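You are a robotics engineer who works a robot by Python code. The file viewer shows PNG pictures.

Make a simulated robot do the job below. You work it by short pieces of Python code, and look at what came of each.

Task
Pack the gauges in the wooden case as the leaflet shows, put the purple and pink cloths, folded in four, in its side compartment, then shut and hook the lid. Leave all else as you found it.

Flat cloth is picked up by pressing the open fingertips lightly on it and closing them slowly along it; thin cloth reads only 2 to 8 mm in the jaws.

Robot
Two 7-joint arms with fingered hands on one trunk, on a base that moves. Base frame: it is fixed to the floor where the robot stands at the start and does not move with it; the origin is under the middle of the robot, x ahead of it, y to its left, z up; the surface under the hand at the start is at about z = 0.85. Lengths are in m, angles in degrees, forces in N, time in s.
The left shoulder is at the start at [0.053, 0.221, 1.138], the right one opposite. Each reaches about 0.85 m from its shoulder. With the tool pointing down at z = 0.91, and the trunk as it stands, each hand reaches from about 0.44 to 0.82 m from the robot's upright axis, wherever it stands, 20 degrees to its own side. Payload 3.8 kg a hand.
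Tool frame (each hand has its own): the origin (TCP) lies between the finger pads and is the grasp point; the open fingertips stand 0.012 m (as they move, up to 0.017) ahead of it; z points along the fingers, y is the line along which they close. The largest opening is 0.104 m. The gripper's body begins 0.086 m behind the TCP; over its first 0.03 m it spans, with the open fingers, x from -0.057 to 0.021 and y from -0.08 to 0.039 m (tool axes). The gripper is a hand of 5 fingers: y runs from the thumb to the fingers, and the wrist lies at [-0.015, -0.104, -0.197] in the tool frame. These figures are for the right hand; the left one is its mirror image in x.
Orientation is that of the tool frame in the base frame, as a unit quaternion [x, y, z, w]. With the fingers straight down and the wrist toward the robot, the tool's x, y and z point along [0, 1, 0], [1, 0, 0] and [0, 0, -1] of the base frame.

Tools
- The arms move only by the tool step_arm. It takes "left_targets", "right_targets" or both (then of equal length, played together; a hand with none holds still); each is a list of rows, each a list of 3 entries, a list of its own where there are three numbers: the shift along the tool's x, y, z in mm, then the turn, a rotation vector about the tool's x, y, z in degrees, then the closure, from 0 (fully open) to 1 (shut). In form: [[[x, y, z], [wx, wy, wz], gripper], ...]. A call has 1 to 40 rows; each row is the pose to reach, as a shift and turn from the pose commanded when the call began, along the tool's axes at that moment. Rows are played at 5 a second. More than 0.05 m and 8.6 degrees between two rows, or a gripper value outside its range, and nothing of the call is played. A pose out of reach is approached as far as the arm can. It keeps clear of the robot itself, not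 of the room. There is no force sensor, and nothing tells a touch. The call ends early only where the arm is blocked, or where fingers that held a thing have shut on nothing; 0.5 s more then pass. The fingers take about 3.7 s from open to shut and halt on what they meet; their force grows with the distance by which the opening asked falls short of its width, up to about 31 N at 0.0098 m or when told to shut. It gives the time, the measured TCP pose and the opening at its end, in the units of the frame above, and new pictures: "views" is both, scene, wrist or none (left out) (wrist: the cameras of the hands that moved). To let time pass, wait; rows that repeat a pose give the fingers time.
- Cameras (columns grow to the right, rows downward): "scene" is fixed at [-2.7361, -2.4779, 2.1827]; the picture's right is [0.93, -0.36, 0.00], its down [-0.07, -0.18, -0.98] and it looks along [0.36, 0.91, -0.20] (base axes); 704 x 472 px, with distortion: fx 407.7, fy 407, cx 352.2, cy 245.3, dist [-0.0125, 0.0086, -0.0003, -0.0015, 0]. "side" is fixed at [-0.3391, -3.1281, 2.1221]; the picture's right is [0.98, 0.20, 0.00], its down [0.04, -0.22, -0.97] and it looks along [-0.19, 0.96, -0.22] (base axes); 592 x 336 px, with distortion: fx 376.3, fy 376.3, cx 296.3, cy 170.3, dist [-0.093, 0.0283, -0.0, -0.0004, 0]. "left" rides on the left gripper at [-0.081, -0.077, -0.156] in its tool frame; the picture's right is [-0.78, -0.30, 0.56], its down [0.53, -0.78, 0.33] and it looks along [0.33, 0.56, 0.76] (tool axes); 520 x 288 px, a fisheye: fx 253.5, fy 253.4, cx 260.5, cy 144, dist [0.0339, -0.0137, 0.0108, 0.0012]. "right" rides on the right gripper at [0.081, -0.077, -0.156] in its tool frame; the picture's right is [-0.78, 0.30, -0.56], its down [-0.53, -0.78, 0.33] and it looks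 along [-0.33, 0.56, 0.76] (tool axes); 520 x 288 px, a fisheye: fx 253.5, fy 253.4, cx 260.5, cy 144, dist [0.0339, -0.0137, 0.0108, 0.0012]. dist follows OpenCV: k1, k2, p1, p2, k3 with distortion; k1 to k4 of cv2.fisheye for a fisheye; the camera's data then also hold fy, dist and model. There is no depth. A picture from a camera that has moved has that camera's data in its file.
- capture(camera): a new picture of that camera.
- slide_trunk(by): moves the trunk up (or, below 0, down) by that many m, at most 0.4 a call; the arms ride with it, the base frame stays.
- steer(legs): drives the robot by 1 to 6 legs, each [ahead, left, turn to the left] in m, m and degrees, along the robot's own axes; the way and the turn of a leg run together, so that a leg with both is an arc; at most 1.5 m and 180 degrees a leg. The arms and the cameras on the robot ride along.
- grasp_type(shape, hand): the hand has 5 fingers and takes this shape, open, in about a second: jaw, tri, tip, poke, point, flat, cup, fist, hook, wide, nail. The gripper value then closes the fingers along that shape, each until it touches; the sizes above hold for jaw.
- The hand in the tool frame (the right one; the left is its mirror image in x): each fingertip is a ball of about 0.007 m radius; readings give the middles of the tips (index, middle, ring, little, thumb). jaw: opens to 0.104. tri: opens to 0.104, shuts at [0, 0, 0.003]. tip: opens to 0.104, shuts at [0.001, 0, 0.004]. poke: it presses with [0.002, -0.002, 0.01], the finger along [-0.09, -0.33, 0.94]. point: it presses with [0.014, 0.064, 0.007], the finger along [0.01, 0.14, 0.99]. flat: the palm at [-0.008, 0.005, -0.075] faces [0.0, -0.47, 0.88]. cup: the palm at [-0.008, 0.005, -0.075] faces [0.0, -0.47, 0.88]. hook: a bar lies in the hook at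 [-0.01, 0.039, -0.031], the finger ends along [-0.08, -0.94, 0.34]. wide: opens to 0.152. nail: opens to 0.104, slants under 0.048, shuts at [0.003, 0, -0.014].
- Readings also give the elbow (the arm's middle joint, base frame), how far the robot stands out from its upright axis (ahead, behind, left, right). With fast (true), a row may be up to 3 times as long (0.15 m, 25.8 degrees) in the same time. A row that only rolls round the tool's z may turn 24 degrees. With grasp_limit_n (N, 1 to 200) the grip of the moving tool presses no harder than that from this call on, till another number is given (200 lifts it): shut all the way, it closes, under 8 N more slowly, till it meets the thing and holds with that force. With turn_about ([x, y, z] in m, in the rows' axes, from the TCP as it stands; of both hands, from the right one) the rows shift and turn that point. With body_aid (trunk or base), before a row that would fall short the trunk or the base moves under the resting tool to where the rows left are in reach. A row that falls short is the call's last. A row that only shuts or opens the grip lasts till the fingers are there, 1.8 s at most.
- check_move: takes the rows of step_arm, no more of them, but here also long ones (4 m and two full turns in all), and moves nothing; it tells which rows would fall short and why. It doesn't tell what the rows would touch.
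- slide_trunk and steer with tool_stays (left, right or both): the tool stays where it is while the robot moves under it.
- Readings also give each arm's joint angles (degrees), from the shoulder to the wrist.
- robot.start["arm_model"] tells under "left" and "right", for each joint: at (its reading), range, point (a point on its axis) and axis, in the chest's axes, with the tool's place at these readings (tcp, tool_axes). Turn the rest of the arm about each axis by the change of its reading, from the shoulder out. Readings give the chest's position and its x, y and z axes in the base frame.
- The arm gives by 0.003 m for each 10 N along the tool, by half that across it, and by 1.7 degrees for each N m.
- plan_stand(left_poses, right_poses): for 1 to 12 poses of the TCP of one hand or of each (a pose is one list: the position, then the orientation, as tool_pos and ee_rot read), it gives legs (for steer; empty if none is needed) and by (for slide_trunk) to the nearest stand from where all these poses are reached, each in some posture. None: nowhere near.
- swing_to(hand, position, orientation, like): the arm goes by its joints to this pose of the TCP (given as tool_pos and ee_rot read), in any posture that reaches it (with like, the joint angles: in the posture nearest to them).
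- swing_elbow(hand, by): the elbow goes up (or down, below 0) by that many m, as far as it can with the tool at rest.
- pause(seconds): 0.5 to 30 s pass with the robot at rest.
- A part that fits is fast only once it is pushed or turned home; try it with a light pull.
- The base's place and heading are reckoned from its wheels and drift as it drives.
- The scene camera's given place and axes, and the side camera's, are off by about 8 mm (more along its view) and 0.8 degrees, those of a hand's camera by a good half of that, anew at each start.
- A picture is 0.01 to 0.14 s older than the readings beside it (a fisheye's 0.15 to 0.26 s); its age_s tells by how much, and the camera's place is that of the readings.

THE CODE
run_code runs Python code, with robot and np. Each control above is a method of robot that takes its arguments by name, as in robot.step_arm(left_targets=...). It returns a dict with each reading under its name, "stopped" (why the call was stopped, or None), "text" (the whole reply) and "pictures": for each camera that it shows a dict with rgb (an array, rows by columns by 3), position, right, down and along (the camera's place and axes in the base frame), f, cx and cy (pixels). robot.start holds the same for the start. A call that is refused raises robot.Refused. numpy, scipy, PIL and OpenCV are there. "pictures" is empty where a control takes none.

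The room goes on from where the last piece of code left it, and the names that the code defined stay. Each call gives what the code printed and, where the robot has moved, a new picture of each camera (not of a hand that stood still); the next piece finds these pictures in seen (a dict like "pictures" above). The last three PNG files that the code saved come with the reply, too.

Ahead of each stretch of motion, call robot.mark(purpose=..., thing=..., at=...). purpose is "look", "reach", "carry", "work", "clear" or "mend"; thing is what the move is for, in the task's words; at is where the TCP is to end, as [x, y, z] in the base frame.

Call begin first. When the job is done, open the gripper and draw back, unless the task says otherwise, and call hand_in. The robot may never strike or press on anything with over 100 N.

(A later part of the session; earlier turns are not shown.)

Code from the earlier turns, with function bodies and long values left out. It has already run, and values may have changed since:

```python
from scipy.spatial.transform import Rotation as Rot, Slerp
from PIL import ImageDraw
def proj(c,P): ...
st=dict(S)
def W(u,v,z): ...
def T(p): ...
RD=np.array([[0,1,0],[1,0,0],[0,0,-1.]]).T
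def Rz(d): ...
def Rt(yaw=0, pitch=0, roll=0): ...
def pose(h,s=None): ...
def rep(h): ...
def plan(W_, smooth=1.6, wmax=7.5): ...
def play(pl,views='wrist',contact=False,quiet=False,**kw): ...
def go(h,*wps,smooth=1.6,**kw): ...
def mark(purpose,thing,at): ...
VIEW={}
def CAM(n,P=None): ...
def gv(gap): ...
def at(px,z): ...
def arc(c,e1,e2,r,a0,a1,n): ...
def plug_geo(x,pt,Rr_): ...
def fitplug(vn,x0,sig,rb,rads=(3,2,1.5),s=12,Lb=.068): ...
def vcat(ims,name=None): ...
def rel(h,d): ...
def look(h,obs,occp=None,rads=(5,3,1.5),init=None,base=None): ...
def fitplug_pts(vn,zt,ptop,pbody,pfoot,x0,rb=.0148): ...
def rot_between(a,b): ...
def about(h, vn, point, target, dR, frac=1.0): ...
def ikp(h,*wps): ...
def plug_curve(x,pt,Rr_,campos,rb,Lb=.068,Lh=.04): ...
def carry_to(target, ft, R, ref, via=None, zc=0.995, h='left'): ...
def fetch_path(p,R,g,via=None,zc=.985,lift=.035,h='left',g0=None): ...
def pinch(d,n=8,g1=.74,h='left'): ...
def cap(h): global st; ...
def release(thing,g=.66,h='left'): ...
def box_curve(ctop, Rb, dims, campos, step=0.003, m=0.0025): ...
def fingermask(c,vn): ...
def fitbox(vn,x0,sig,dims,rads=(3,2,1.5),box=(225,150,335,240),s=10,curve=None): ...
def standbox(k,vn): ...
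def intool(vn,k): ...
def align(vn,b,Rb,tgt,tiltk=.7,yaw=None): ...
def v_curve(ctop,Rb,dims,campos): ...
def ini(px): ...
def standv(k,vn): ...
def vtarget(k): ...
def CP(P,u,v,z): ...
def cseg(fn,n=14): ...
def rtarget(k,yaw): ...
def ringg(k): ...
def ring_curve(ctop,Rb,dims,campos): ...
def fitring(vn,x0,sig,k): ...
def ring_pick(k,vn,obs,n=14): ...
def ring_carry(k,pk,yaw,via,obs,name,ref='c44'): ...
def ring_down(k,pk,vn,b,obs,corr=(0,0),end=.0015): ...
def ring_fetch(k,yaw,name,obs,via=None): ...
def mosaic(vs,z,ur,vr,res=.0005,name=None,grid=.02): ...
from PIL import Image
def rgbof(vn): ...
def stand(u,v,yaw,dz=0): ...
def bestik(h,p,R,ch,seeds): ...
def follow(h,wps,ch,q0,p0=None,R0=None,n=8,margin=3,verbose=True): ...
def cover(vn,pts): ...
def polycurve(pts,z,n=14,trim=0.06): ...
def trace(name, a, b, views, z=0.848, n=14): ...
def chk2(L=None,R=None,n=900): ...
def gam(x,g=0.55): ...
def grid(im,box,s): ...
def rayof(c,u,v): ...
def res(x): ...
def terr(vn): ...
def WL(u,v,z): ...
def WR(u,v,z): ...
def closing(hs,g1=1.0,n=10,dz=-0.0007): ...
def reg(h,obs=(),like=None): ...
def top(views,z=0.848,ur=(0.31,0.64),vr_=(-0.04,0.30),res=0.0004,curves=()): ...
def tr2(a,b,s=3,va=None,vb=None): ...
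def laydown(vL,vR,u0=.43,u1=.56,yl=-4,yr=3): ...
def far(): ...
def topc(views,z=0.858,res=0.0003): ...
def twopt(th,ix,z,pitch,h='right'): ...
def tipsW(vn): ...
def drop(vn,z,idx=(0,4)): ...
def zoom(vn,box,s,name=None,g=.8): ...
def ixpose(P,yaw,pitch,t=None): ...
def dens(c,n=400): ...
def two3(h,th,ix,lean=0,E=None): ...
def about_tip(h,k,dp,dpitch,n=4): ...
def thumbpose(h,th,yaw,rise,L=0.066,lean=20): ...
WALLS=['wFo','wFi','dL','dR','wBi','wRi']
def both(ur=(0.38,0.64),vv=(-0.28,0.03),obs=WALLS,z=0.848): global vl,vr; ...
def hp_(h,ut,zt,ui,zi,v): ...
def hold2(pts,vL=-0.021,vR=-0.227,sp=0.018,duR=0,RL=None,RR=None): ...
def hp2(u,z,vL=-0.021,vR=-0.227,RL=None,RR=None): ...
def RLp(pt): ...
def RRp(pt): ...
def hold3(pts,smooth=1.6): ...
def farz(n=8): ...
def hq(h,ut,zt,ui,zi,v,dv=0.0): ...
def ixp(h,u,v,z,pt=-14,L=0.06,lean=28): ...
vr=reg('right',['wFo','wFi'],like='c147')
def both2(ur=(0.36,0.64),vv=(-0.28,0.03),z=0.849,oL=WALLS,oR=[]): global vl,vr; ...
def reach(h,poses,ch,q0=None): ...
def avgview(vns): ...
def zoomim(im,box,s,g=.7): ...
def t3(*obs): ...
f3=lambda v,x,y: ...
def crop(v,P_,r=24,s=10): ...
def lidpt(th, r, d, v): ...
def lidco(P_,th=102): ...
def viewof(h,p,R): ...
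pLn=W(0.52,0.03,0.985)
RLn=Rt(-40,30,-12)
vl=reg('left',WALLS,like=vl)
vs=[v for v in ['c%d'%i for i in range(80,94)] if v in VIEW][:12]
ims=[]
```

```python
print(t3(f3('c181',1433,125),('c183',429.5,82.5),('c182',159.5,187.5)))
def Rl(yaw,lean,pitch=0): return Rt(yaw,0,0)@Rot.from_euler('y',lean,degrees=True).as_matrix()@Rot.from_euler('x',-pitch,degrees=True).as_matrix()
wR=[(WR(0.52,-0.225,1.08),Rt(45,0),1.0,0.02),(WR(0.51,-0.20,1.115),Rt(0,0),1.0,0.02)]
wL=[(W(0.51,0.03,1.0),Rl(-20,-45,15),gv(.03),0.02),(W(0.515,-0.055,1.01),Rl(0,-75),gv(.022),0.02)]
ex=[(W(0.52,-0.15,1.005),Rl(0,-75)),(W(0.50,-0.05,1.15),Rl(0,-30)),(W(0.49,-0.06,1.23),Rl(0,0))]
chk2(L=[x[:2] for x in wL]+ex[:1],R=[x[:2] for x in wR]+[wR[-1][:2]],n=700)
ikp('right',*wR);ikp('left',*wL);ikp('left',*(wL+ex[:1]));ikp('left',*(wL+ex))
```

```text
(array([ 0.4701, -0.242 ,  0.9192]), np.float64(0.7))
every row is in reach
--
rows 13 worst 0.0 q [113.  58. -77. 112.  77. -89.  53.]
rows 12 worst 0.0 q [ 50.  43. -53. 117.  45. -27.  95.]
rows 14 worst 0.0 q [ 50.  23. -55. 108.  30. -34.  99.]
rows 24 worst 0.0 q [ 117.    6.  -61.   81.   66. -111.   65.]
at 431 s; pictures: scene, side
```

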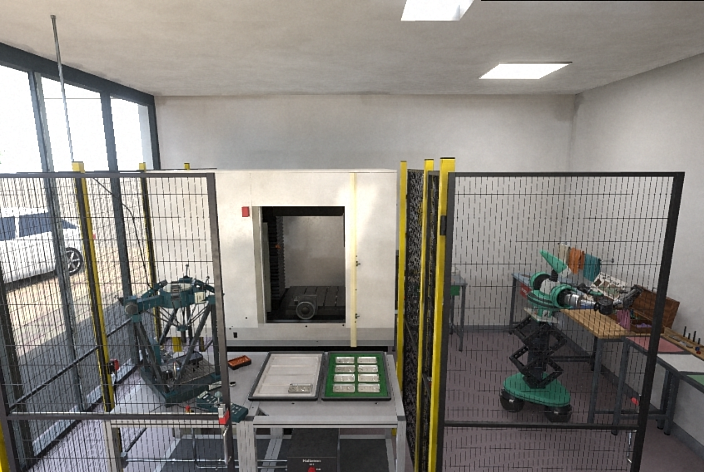

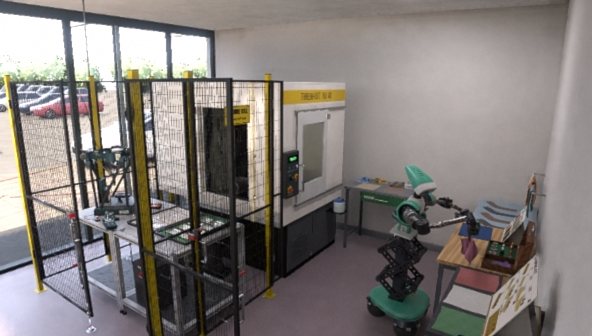

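```python
wR=[(WR(0.52,-0.225,1.10),Rt(45,0),1.0,0.02),(WR(0.51,-0.20,1.145),Rt(0,0),1.0,0.02)]
wL=[(W(0.51,0.03,1.02),Rl(-20,-42,15),gv(.03),0.02),(W(0.515,-0.06,1.045),Rl(0,-70),gv(.022),0.02)]
pl=plan({'left':wL,'right':wR},smooth=2.5,wmax=6)
chk2(L=[x[:2] for x in pl['left']],R=[x[:2] for x in pl['right']],n=400)
mark('mend','pink cloth',wL[-1][0])
r=play(pl,views=None);print(T(np.array(st['left_elbow'])),T(np.array(st['right_elbow'])))
def both3(oL=WALLS,oR=WALLS):
    global vl,vr
    vl=reg('left',oL,like=vl);vr=reg('right',oR,like=vr)
    Image.fromarray(VIEW[vl]['rgb']).resize((1560,864),Image.BICUBIC).save('a.png')
    Image.fromarray(VIEW[vr]['rgb']).resize((1560,864),Image.BICUBIC).save('b.png')
    print(vl,vr,terr(vl),terr(vr));print(tipsW(vl)[[0,4]],tipsW(vr)[[0,4]])
vr='c164';both3();farz(4)
```

```text
every row is in reach
--
left T [ 0.5146 -0.0602  1.0445] yaw,pitch,roll [ -0.4   0.1 -69.9] gap 0.0236 q [62.0, 43.9, -57.7, 118.2, 47.7, -34.0, 99.2] t 434.9
   err mm [-0.4 -0.2 -0.5] rows 17
right T [ 0.5131 -0.1922  1.1494] yaw,pitch,roll [-0.2  0.4 -0. ] gap 0.0 q [119.1, 56.2, -78.9, 109.3, 80.2, -90.5, 52.4] t 434.9
   err mm [-0.7  1.5 -0.6] rows 17
[0.246  0.4051 1.0182] [ 0.2278 -0.4482  1.212 ]
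c184 64 mad px 0.19 pose err mm/deg [ 4.7 -1.8 -2.2] [ 0.01  0.79 -0.71]
c185 100 mad px 0.18 pose err mm/deg [-2.7 -7.  -2.8] [ 0.61 -0.24 -0.7 ]
c184 c185 [ 0.0032 -0.0012 -0.0022] [-0.0041 -0.0064 -0.0028]
[[ 0.5359 -0.0654  1.0412]
 [ 0.4979 -0.0634  1.041 ]] [[ 0.5115 -0.1963  1.1426]
 [ 0.4962 -0.2     1.1431]]
at 437 s; pictures: scene, right, left, side, a.png, b.png, f.png
```

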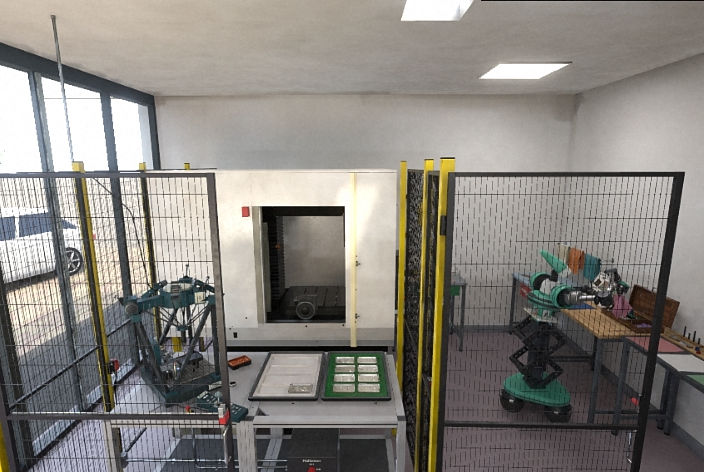

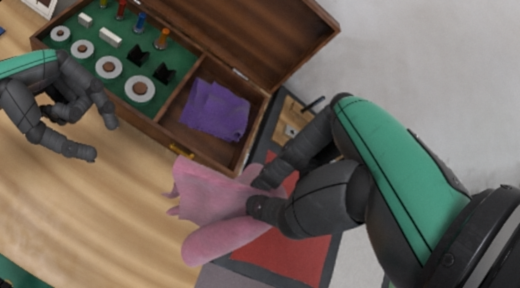

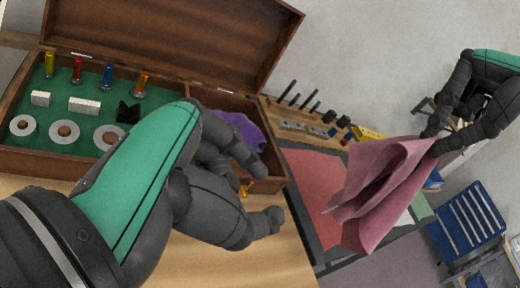

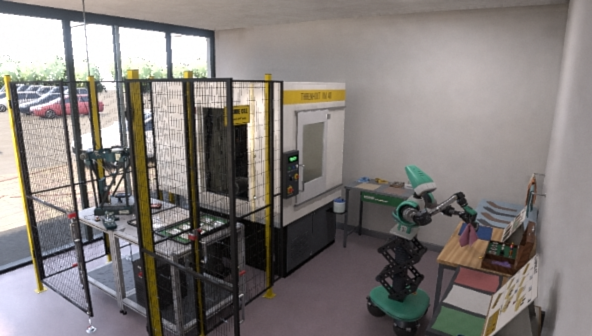

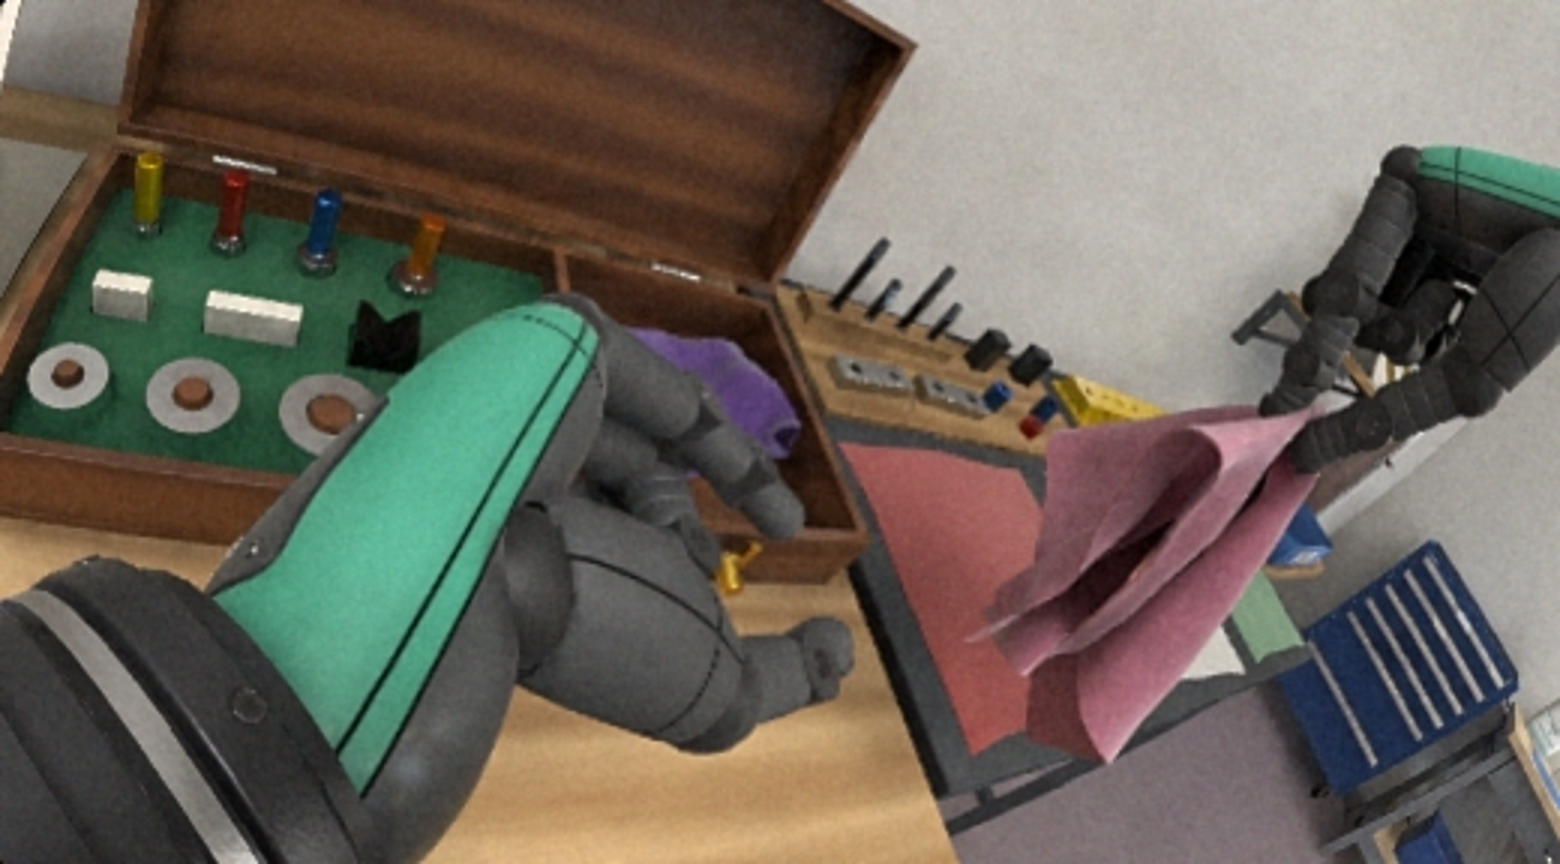

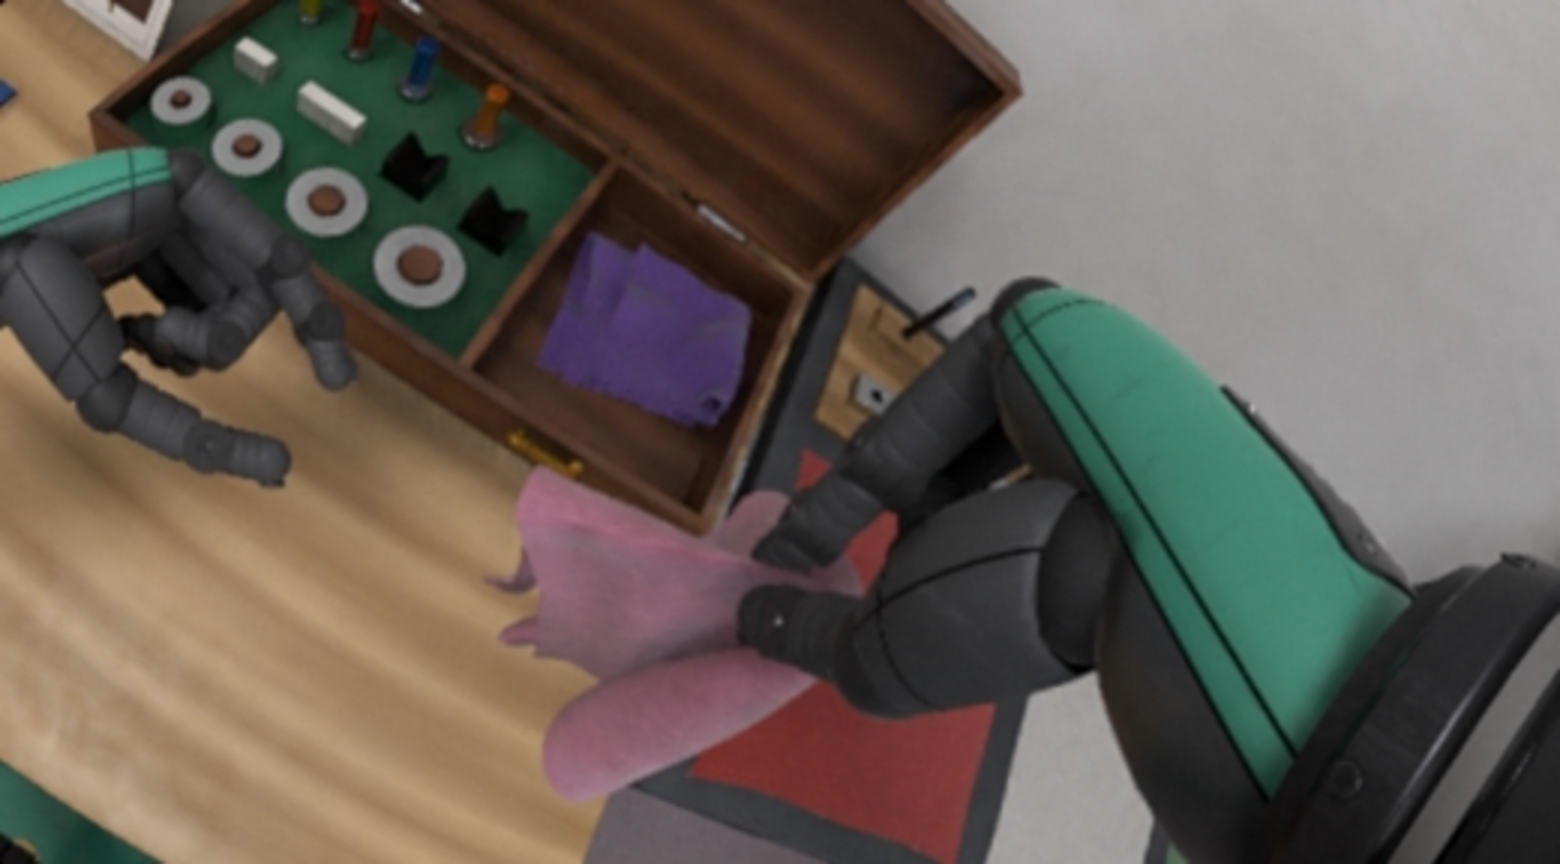

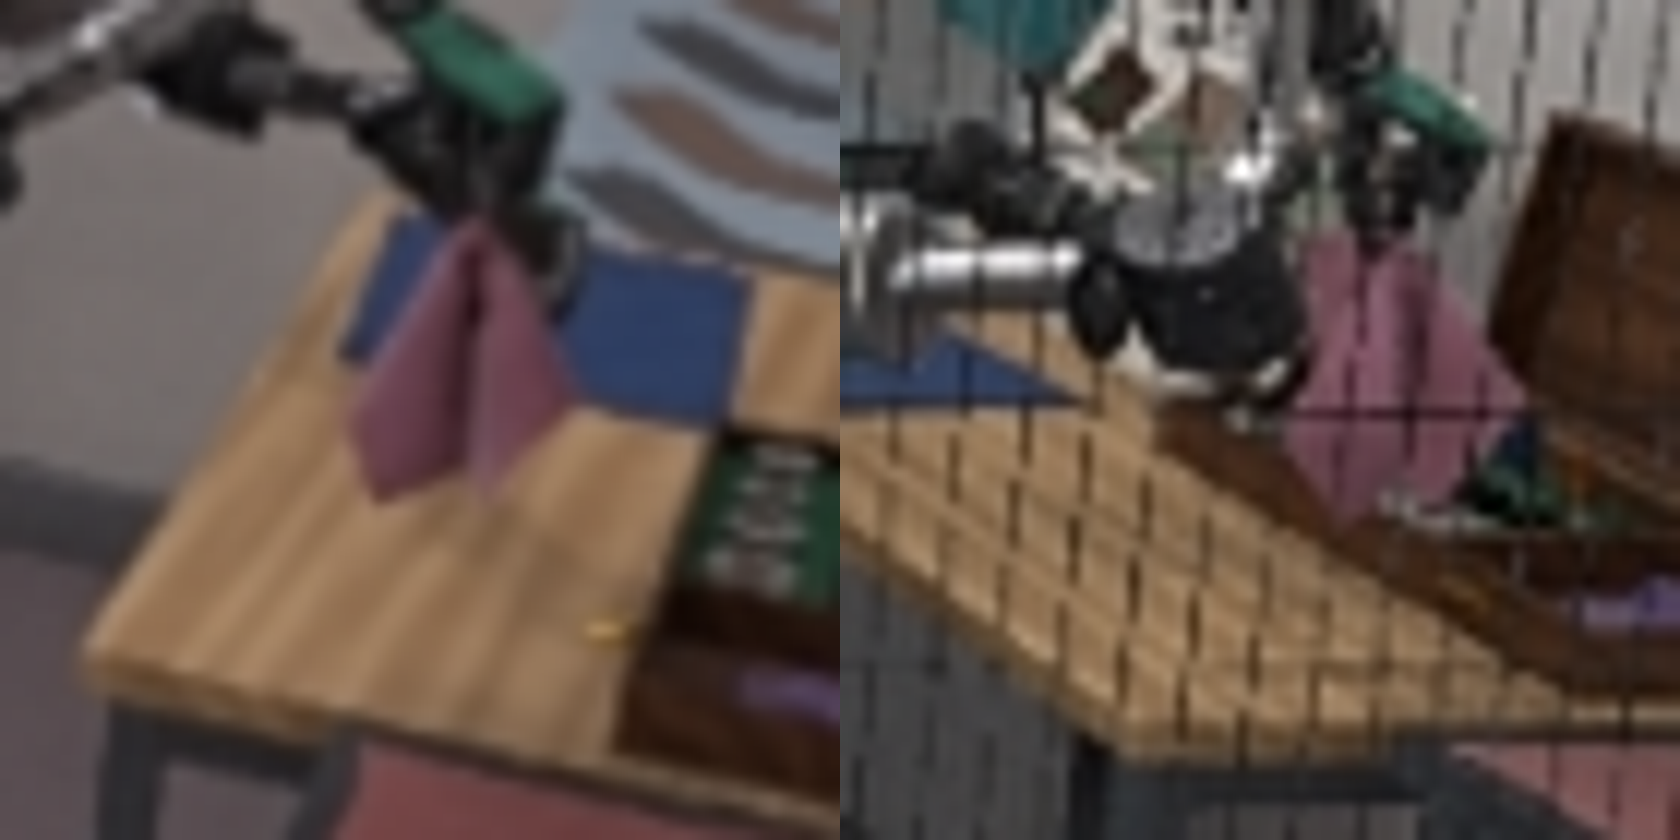

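```python
import inspect, time
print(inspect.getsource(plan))
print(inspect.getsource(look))
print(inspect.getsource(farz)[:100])
print(RLp, RRp)
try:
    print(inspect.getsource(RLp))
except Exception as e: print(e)
both3()
farz()
rep('left');rep('right')
```

```text
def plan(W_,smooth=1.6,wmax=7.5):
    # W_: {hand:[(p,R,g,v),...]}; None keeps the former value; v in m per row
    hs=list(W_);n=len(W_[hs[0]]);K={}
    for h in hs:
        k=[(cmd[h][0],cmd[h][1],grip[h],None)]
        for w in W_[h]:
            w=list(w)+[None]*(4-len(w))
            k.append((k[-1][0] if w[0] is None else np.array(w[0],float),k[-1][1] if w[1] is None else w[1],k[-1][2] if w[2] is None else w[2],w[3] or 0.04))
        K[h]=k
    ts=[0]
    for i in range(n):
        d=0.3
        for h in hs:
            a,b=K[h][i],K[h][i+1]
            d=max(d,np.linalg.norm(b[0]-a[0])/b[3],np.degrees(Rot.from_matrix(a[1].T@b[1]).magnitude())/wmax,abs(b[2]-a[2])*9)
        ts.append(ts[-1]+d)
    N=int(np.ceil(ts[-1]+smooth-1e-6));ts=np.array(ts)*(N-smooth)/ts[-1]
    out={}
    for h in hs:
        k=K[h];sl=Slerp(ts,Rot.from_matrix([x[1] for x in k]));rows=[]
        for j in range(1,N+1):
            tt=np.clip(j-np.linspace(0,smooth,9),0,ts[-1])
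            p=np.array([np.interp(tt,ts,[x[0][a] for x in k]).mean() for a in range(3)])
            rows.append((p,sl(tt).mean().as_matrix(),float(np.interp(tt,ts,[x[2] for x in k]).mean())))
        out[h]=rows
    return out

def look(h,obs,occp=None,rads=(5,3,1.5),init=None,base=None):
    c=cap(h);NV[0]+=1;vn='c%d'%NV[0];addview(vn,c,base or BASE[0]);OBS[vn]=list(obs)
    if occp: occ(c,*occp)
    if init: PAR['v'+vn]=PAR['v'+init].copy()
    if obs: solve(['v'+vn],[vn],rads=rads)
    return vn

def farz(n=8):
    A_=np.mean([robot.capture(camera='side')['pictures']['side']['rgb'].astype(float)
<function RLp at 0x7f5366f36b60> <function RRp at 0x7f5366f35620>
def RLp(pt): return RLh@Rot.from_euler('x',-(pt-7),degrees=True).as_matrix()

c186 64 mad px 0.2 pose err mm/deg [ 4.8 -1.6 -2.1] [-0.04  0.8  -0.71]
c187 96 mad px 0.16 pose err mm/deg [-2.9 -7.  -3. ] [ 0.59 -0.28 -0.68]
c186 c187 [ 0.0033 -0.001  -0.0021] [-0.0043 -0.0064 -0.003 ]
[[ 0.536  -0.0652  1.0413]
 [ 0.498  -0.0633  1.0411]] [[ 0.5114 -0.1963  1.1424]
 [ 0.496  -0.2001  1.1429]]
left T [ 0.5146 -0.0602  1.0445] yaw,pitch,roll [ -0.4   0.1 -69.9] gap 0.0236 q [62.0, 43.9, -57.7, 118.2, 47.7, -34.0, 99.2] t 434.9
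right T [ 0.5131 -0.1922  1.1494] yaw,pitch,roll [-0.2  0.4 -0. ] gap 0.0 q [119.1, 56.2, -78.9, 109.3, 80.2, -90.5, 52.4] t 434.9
at 437 s; pictures: a.png, b.png, f.png
```

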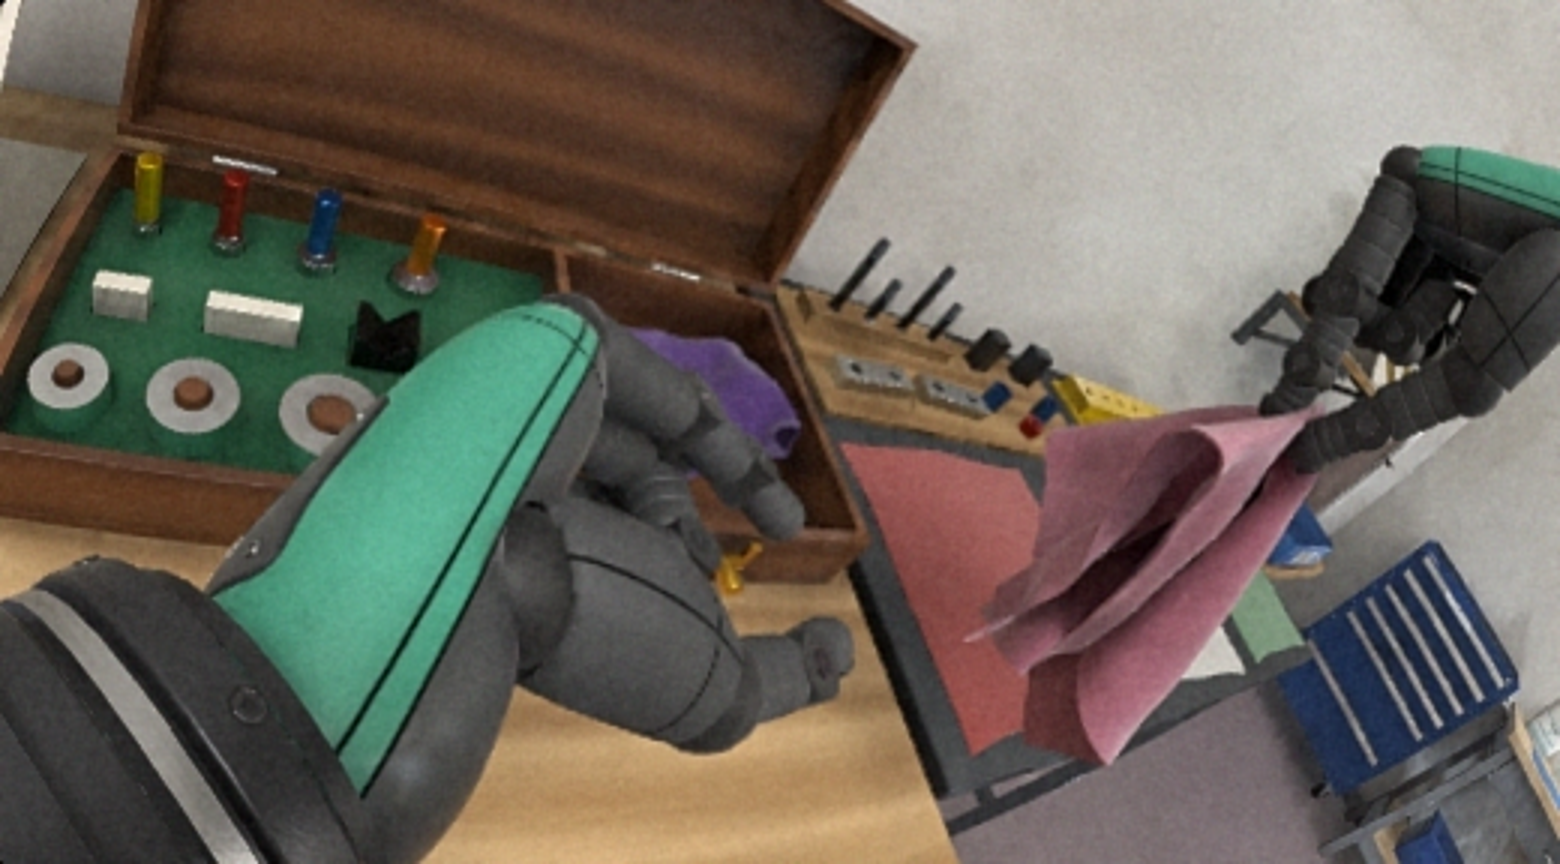

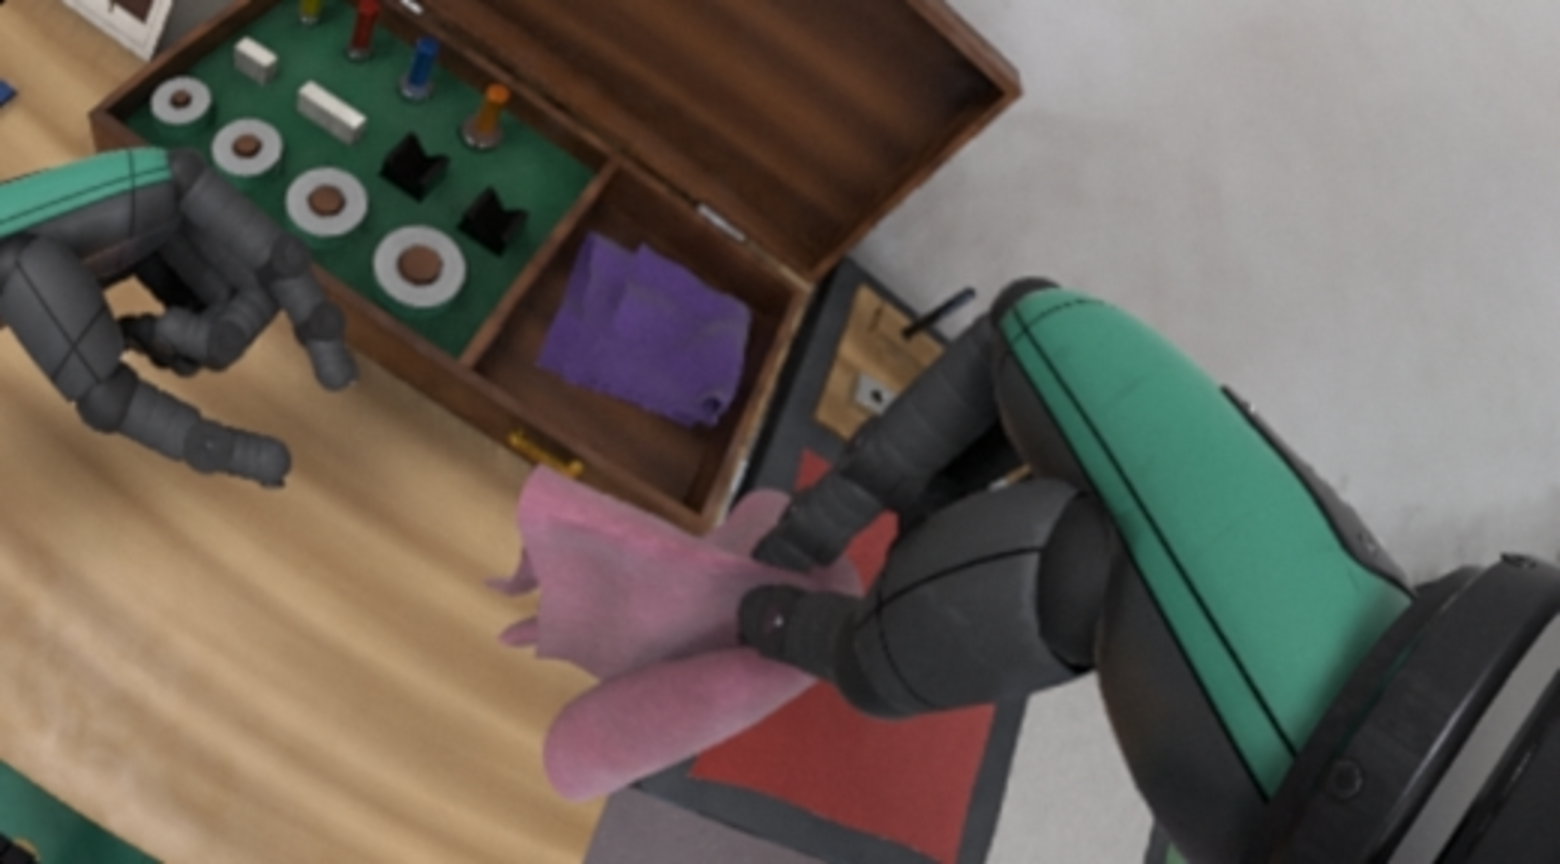

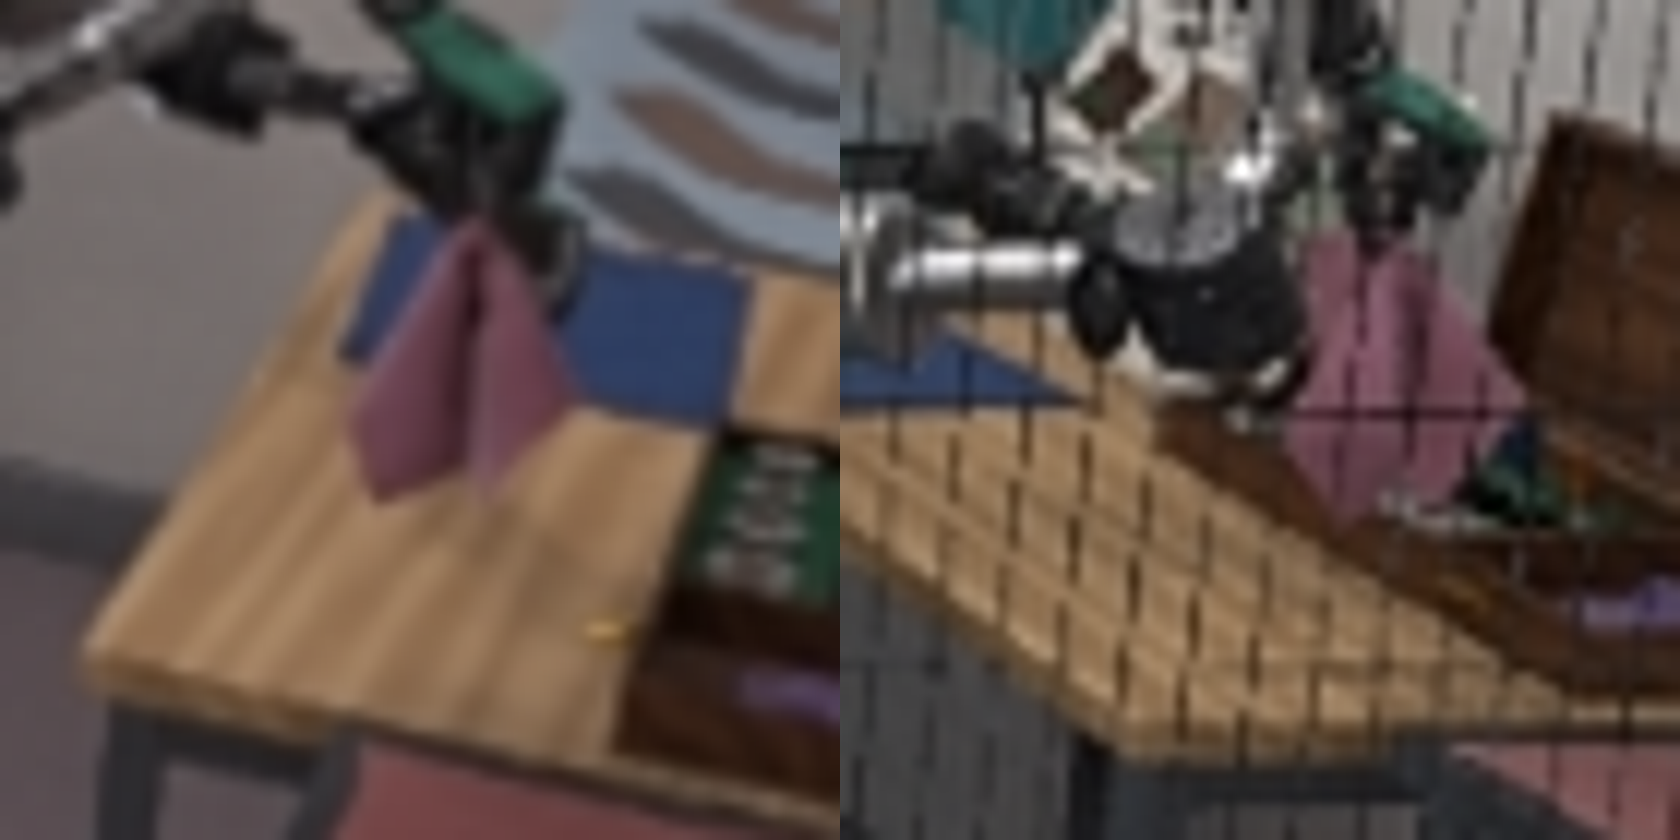

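```python
zoom(vl,(305,125,450,265),8,'a.png');zoom(vr,(150,145,300,275),8,'b.png')
print('spike1',t3(f3(vl,966,640),f3(vr,484,581)))
print('spike2',t3(f3(vl,1025,675),f3(vr,500,640)))
print('near outer',t3(f3(vl,1058,650),f3(vr,533,655)))
print('far fold',t3(f3(vl,1048,428),f3(vr,537,466)))
print('near fold',t3(f3(vl,1108,764),f3(vr,565,795)))
```

```text
spike1 (array([ 0.5022, -0.149 ,  1.0207]), np.float64(1.4))
spike2 (array([ 0.484 , -0.1626,  1.0278]), np.float64(1.2))
near outer (array([ 0.4852, -0.1734,  1.0373]), np.float64(3.3))
far fold (array([ 0.5308, -0.1371,  1.0882]), np.float64(9.5))
near fold (array([ 0.4444, -0.2108,  1.0149]), np.float64(1.3))
at 437 s; pictures: a.png, b.png
```

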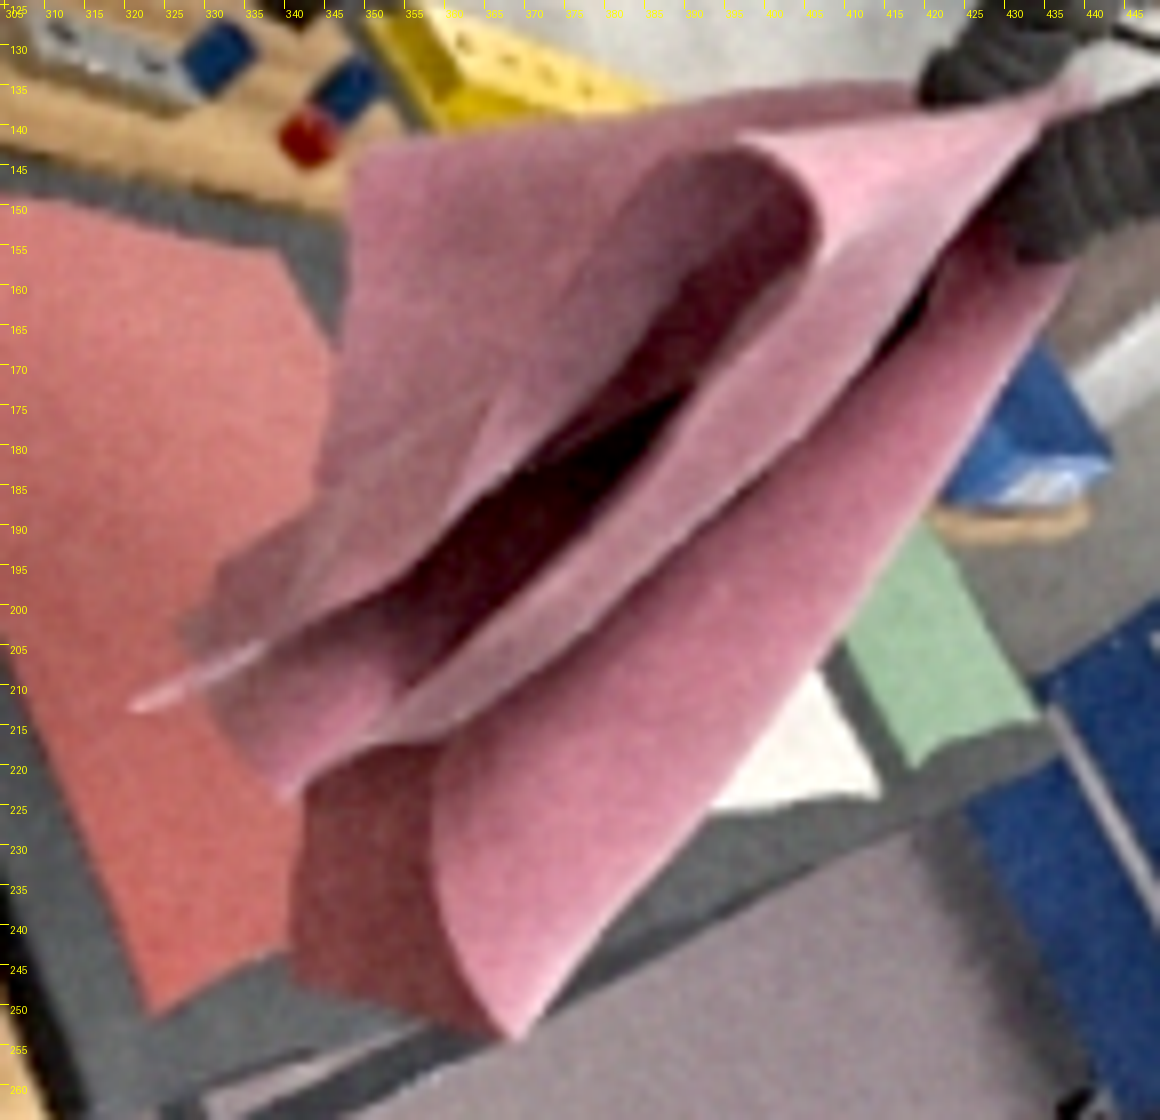

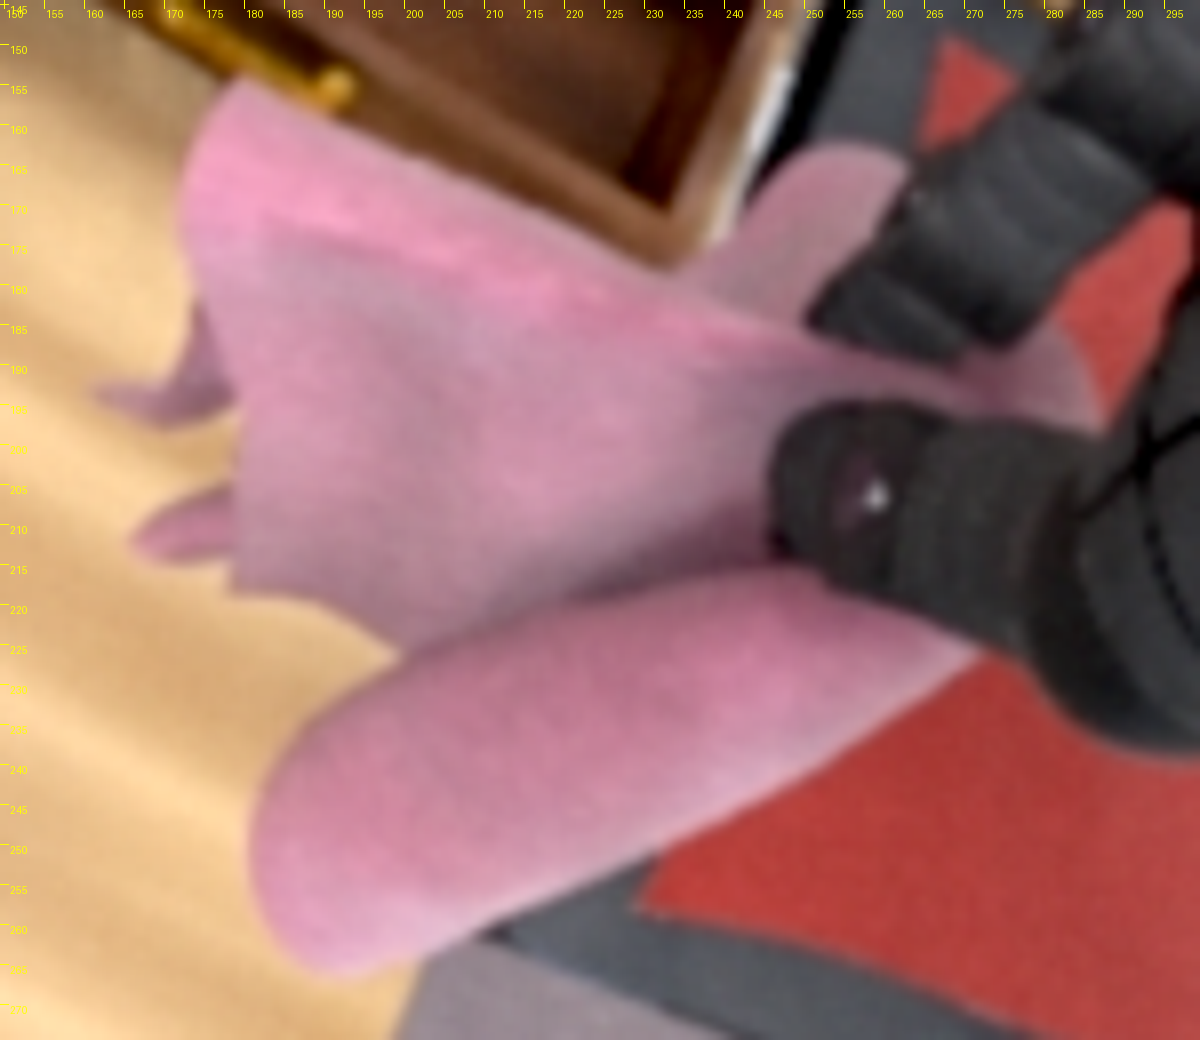

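```python
print('tip',t3((vl,320.5,213),(vr,161,194)))
for a,b in [((330,209),(170,196)),((337,205),(177,193)),((337,205),(173,188)),((345,201),(173,183))]:
    print(a,b,t3((vl,)+a,(vr,)+b))
for v in (vl,vr): print(T(np.array(CAM(v)['position'])))
R=Rl(0,-70)
tp=np.array([0,-0.0007,0.0035])
P=np.array([0.5025,-0.154,1.029])
p=W(*(P-terr(vl)))-R@tp
print(T(p))
chk2(L=[(p,R),(W(0.50,-0.06,1.15),Rl(0,-50)),(W(0.50,-0.03,1.21),Rl(0,-20))])
for nm in ('RLh','RRh'):
    e=Rot.from_matrix((Rz(-21)@RD).T@globals()[nm]).as_euler('ZYX',degrees=True);print(nm,e)
```

```text
tip (array([ 0.5024, -0.1498,  1.0188]), np.float64(1.8))
(330, 209) (170, 196) (array([ 0.5033, -0.1588,  1.0256]), np.float64(1.5))
(337, 205) (177, 193) (array([ 0.506 , -0.1632,  1.0331]), np.float64(0.4))
(337, 205) (173, 188) (array([ 0.5056, -0.1562,  1.0377]), np.float64(1.9))
(345, 201) (173, 183) (array([ 0.5046, -0.152 ,  1.051 ]), np.float64(3.5))
[0.4421 0.0606 1.1726]
[ 0.43   -0.116   1.2968]
[ 0.4999 -0.1497  1.0323]
every row is in reach
--
RLh [  4.7373 -20.      -7.3661]
RRh [ -7.1899  20.     -11.7374]
at 437 s; pictures: scene, side
```

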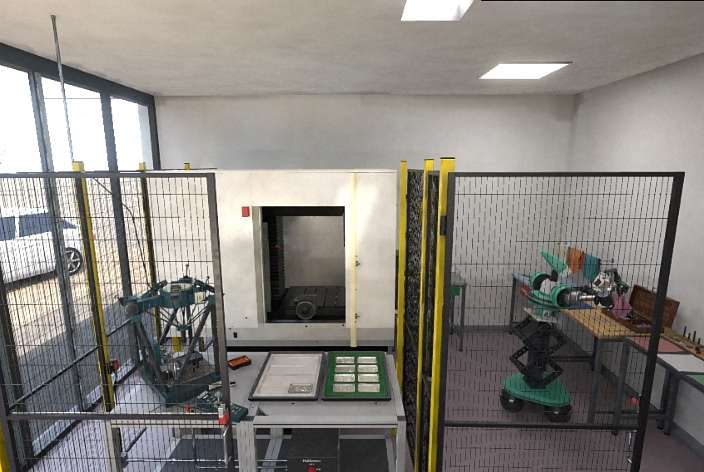

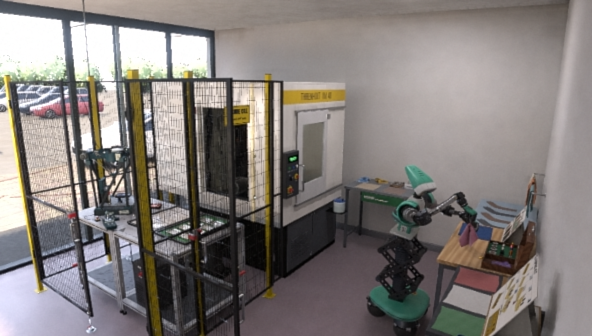

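```python
R=Rl(0,-70);tp=np.array([0,-0.0007,0.0035])
eL=terr(vl).copy()
def PL(u,v,z,R=R): return W(*(np.array([u,v,z])-eL))-R@tp
mark('mend','pink cloth corner',PL(0.504,-0.157,1.028))
r=go('left',(PL(0.504,-0.112,1.034),R,gv(0.017),0.03),(PL(0.504,-0.136,1.030),R,gv(0.016),0.015),views=None)
both3()
zoom(vl,(235,130,400,260),8,'a.png');zoom(vr,(100,130,250,250),8,'b.png')
```

```text
left T [ 0.5016 -0.1311  1.0339] yaw,pitch,roll [  0.1  -0.3 -69.9] gap 0.0153 q [59.8, 30.4, -59.3, 115.4, 33.0, -41.2, 106.6] t 438.7
   err mm [0.2 0.6 0.6] rows 5
c188 63 mad px 0.18 pose err mm/deg [ 4.2 -1.3 -2. ] [ 0.01  0.84 -0.77]
c189 107 mad px 0.13 pose err mm/deg [-2.9 -7.2 -3.2] [ 0.59 -0.33 -0.8 ]
c188 c189 [ 0.0028 -0.0007 -0.002 ] [-0.0043 -0.0066 -0.0032]
[[ 0.519  -0.1354  1.0301]
 [ 0.4897 -0.1341  1.0311]] [[ 0.5116 -0.1966  1.1426]
 [ 0.4963 -0.2004  1.143 ]]
at 440 s; pictures: scene, left, side, a.png, b.png
```

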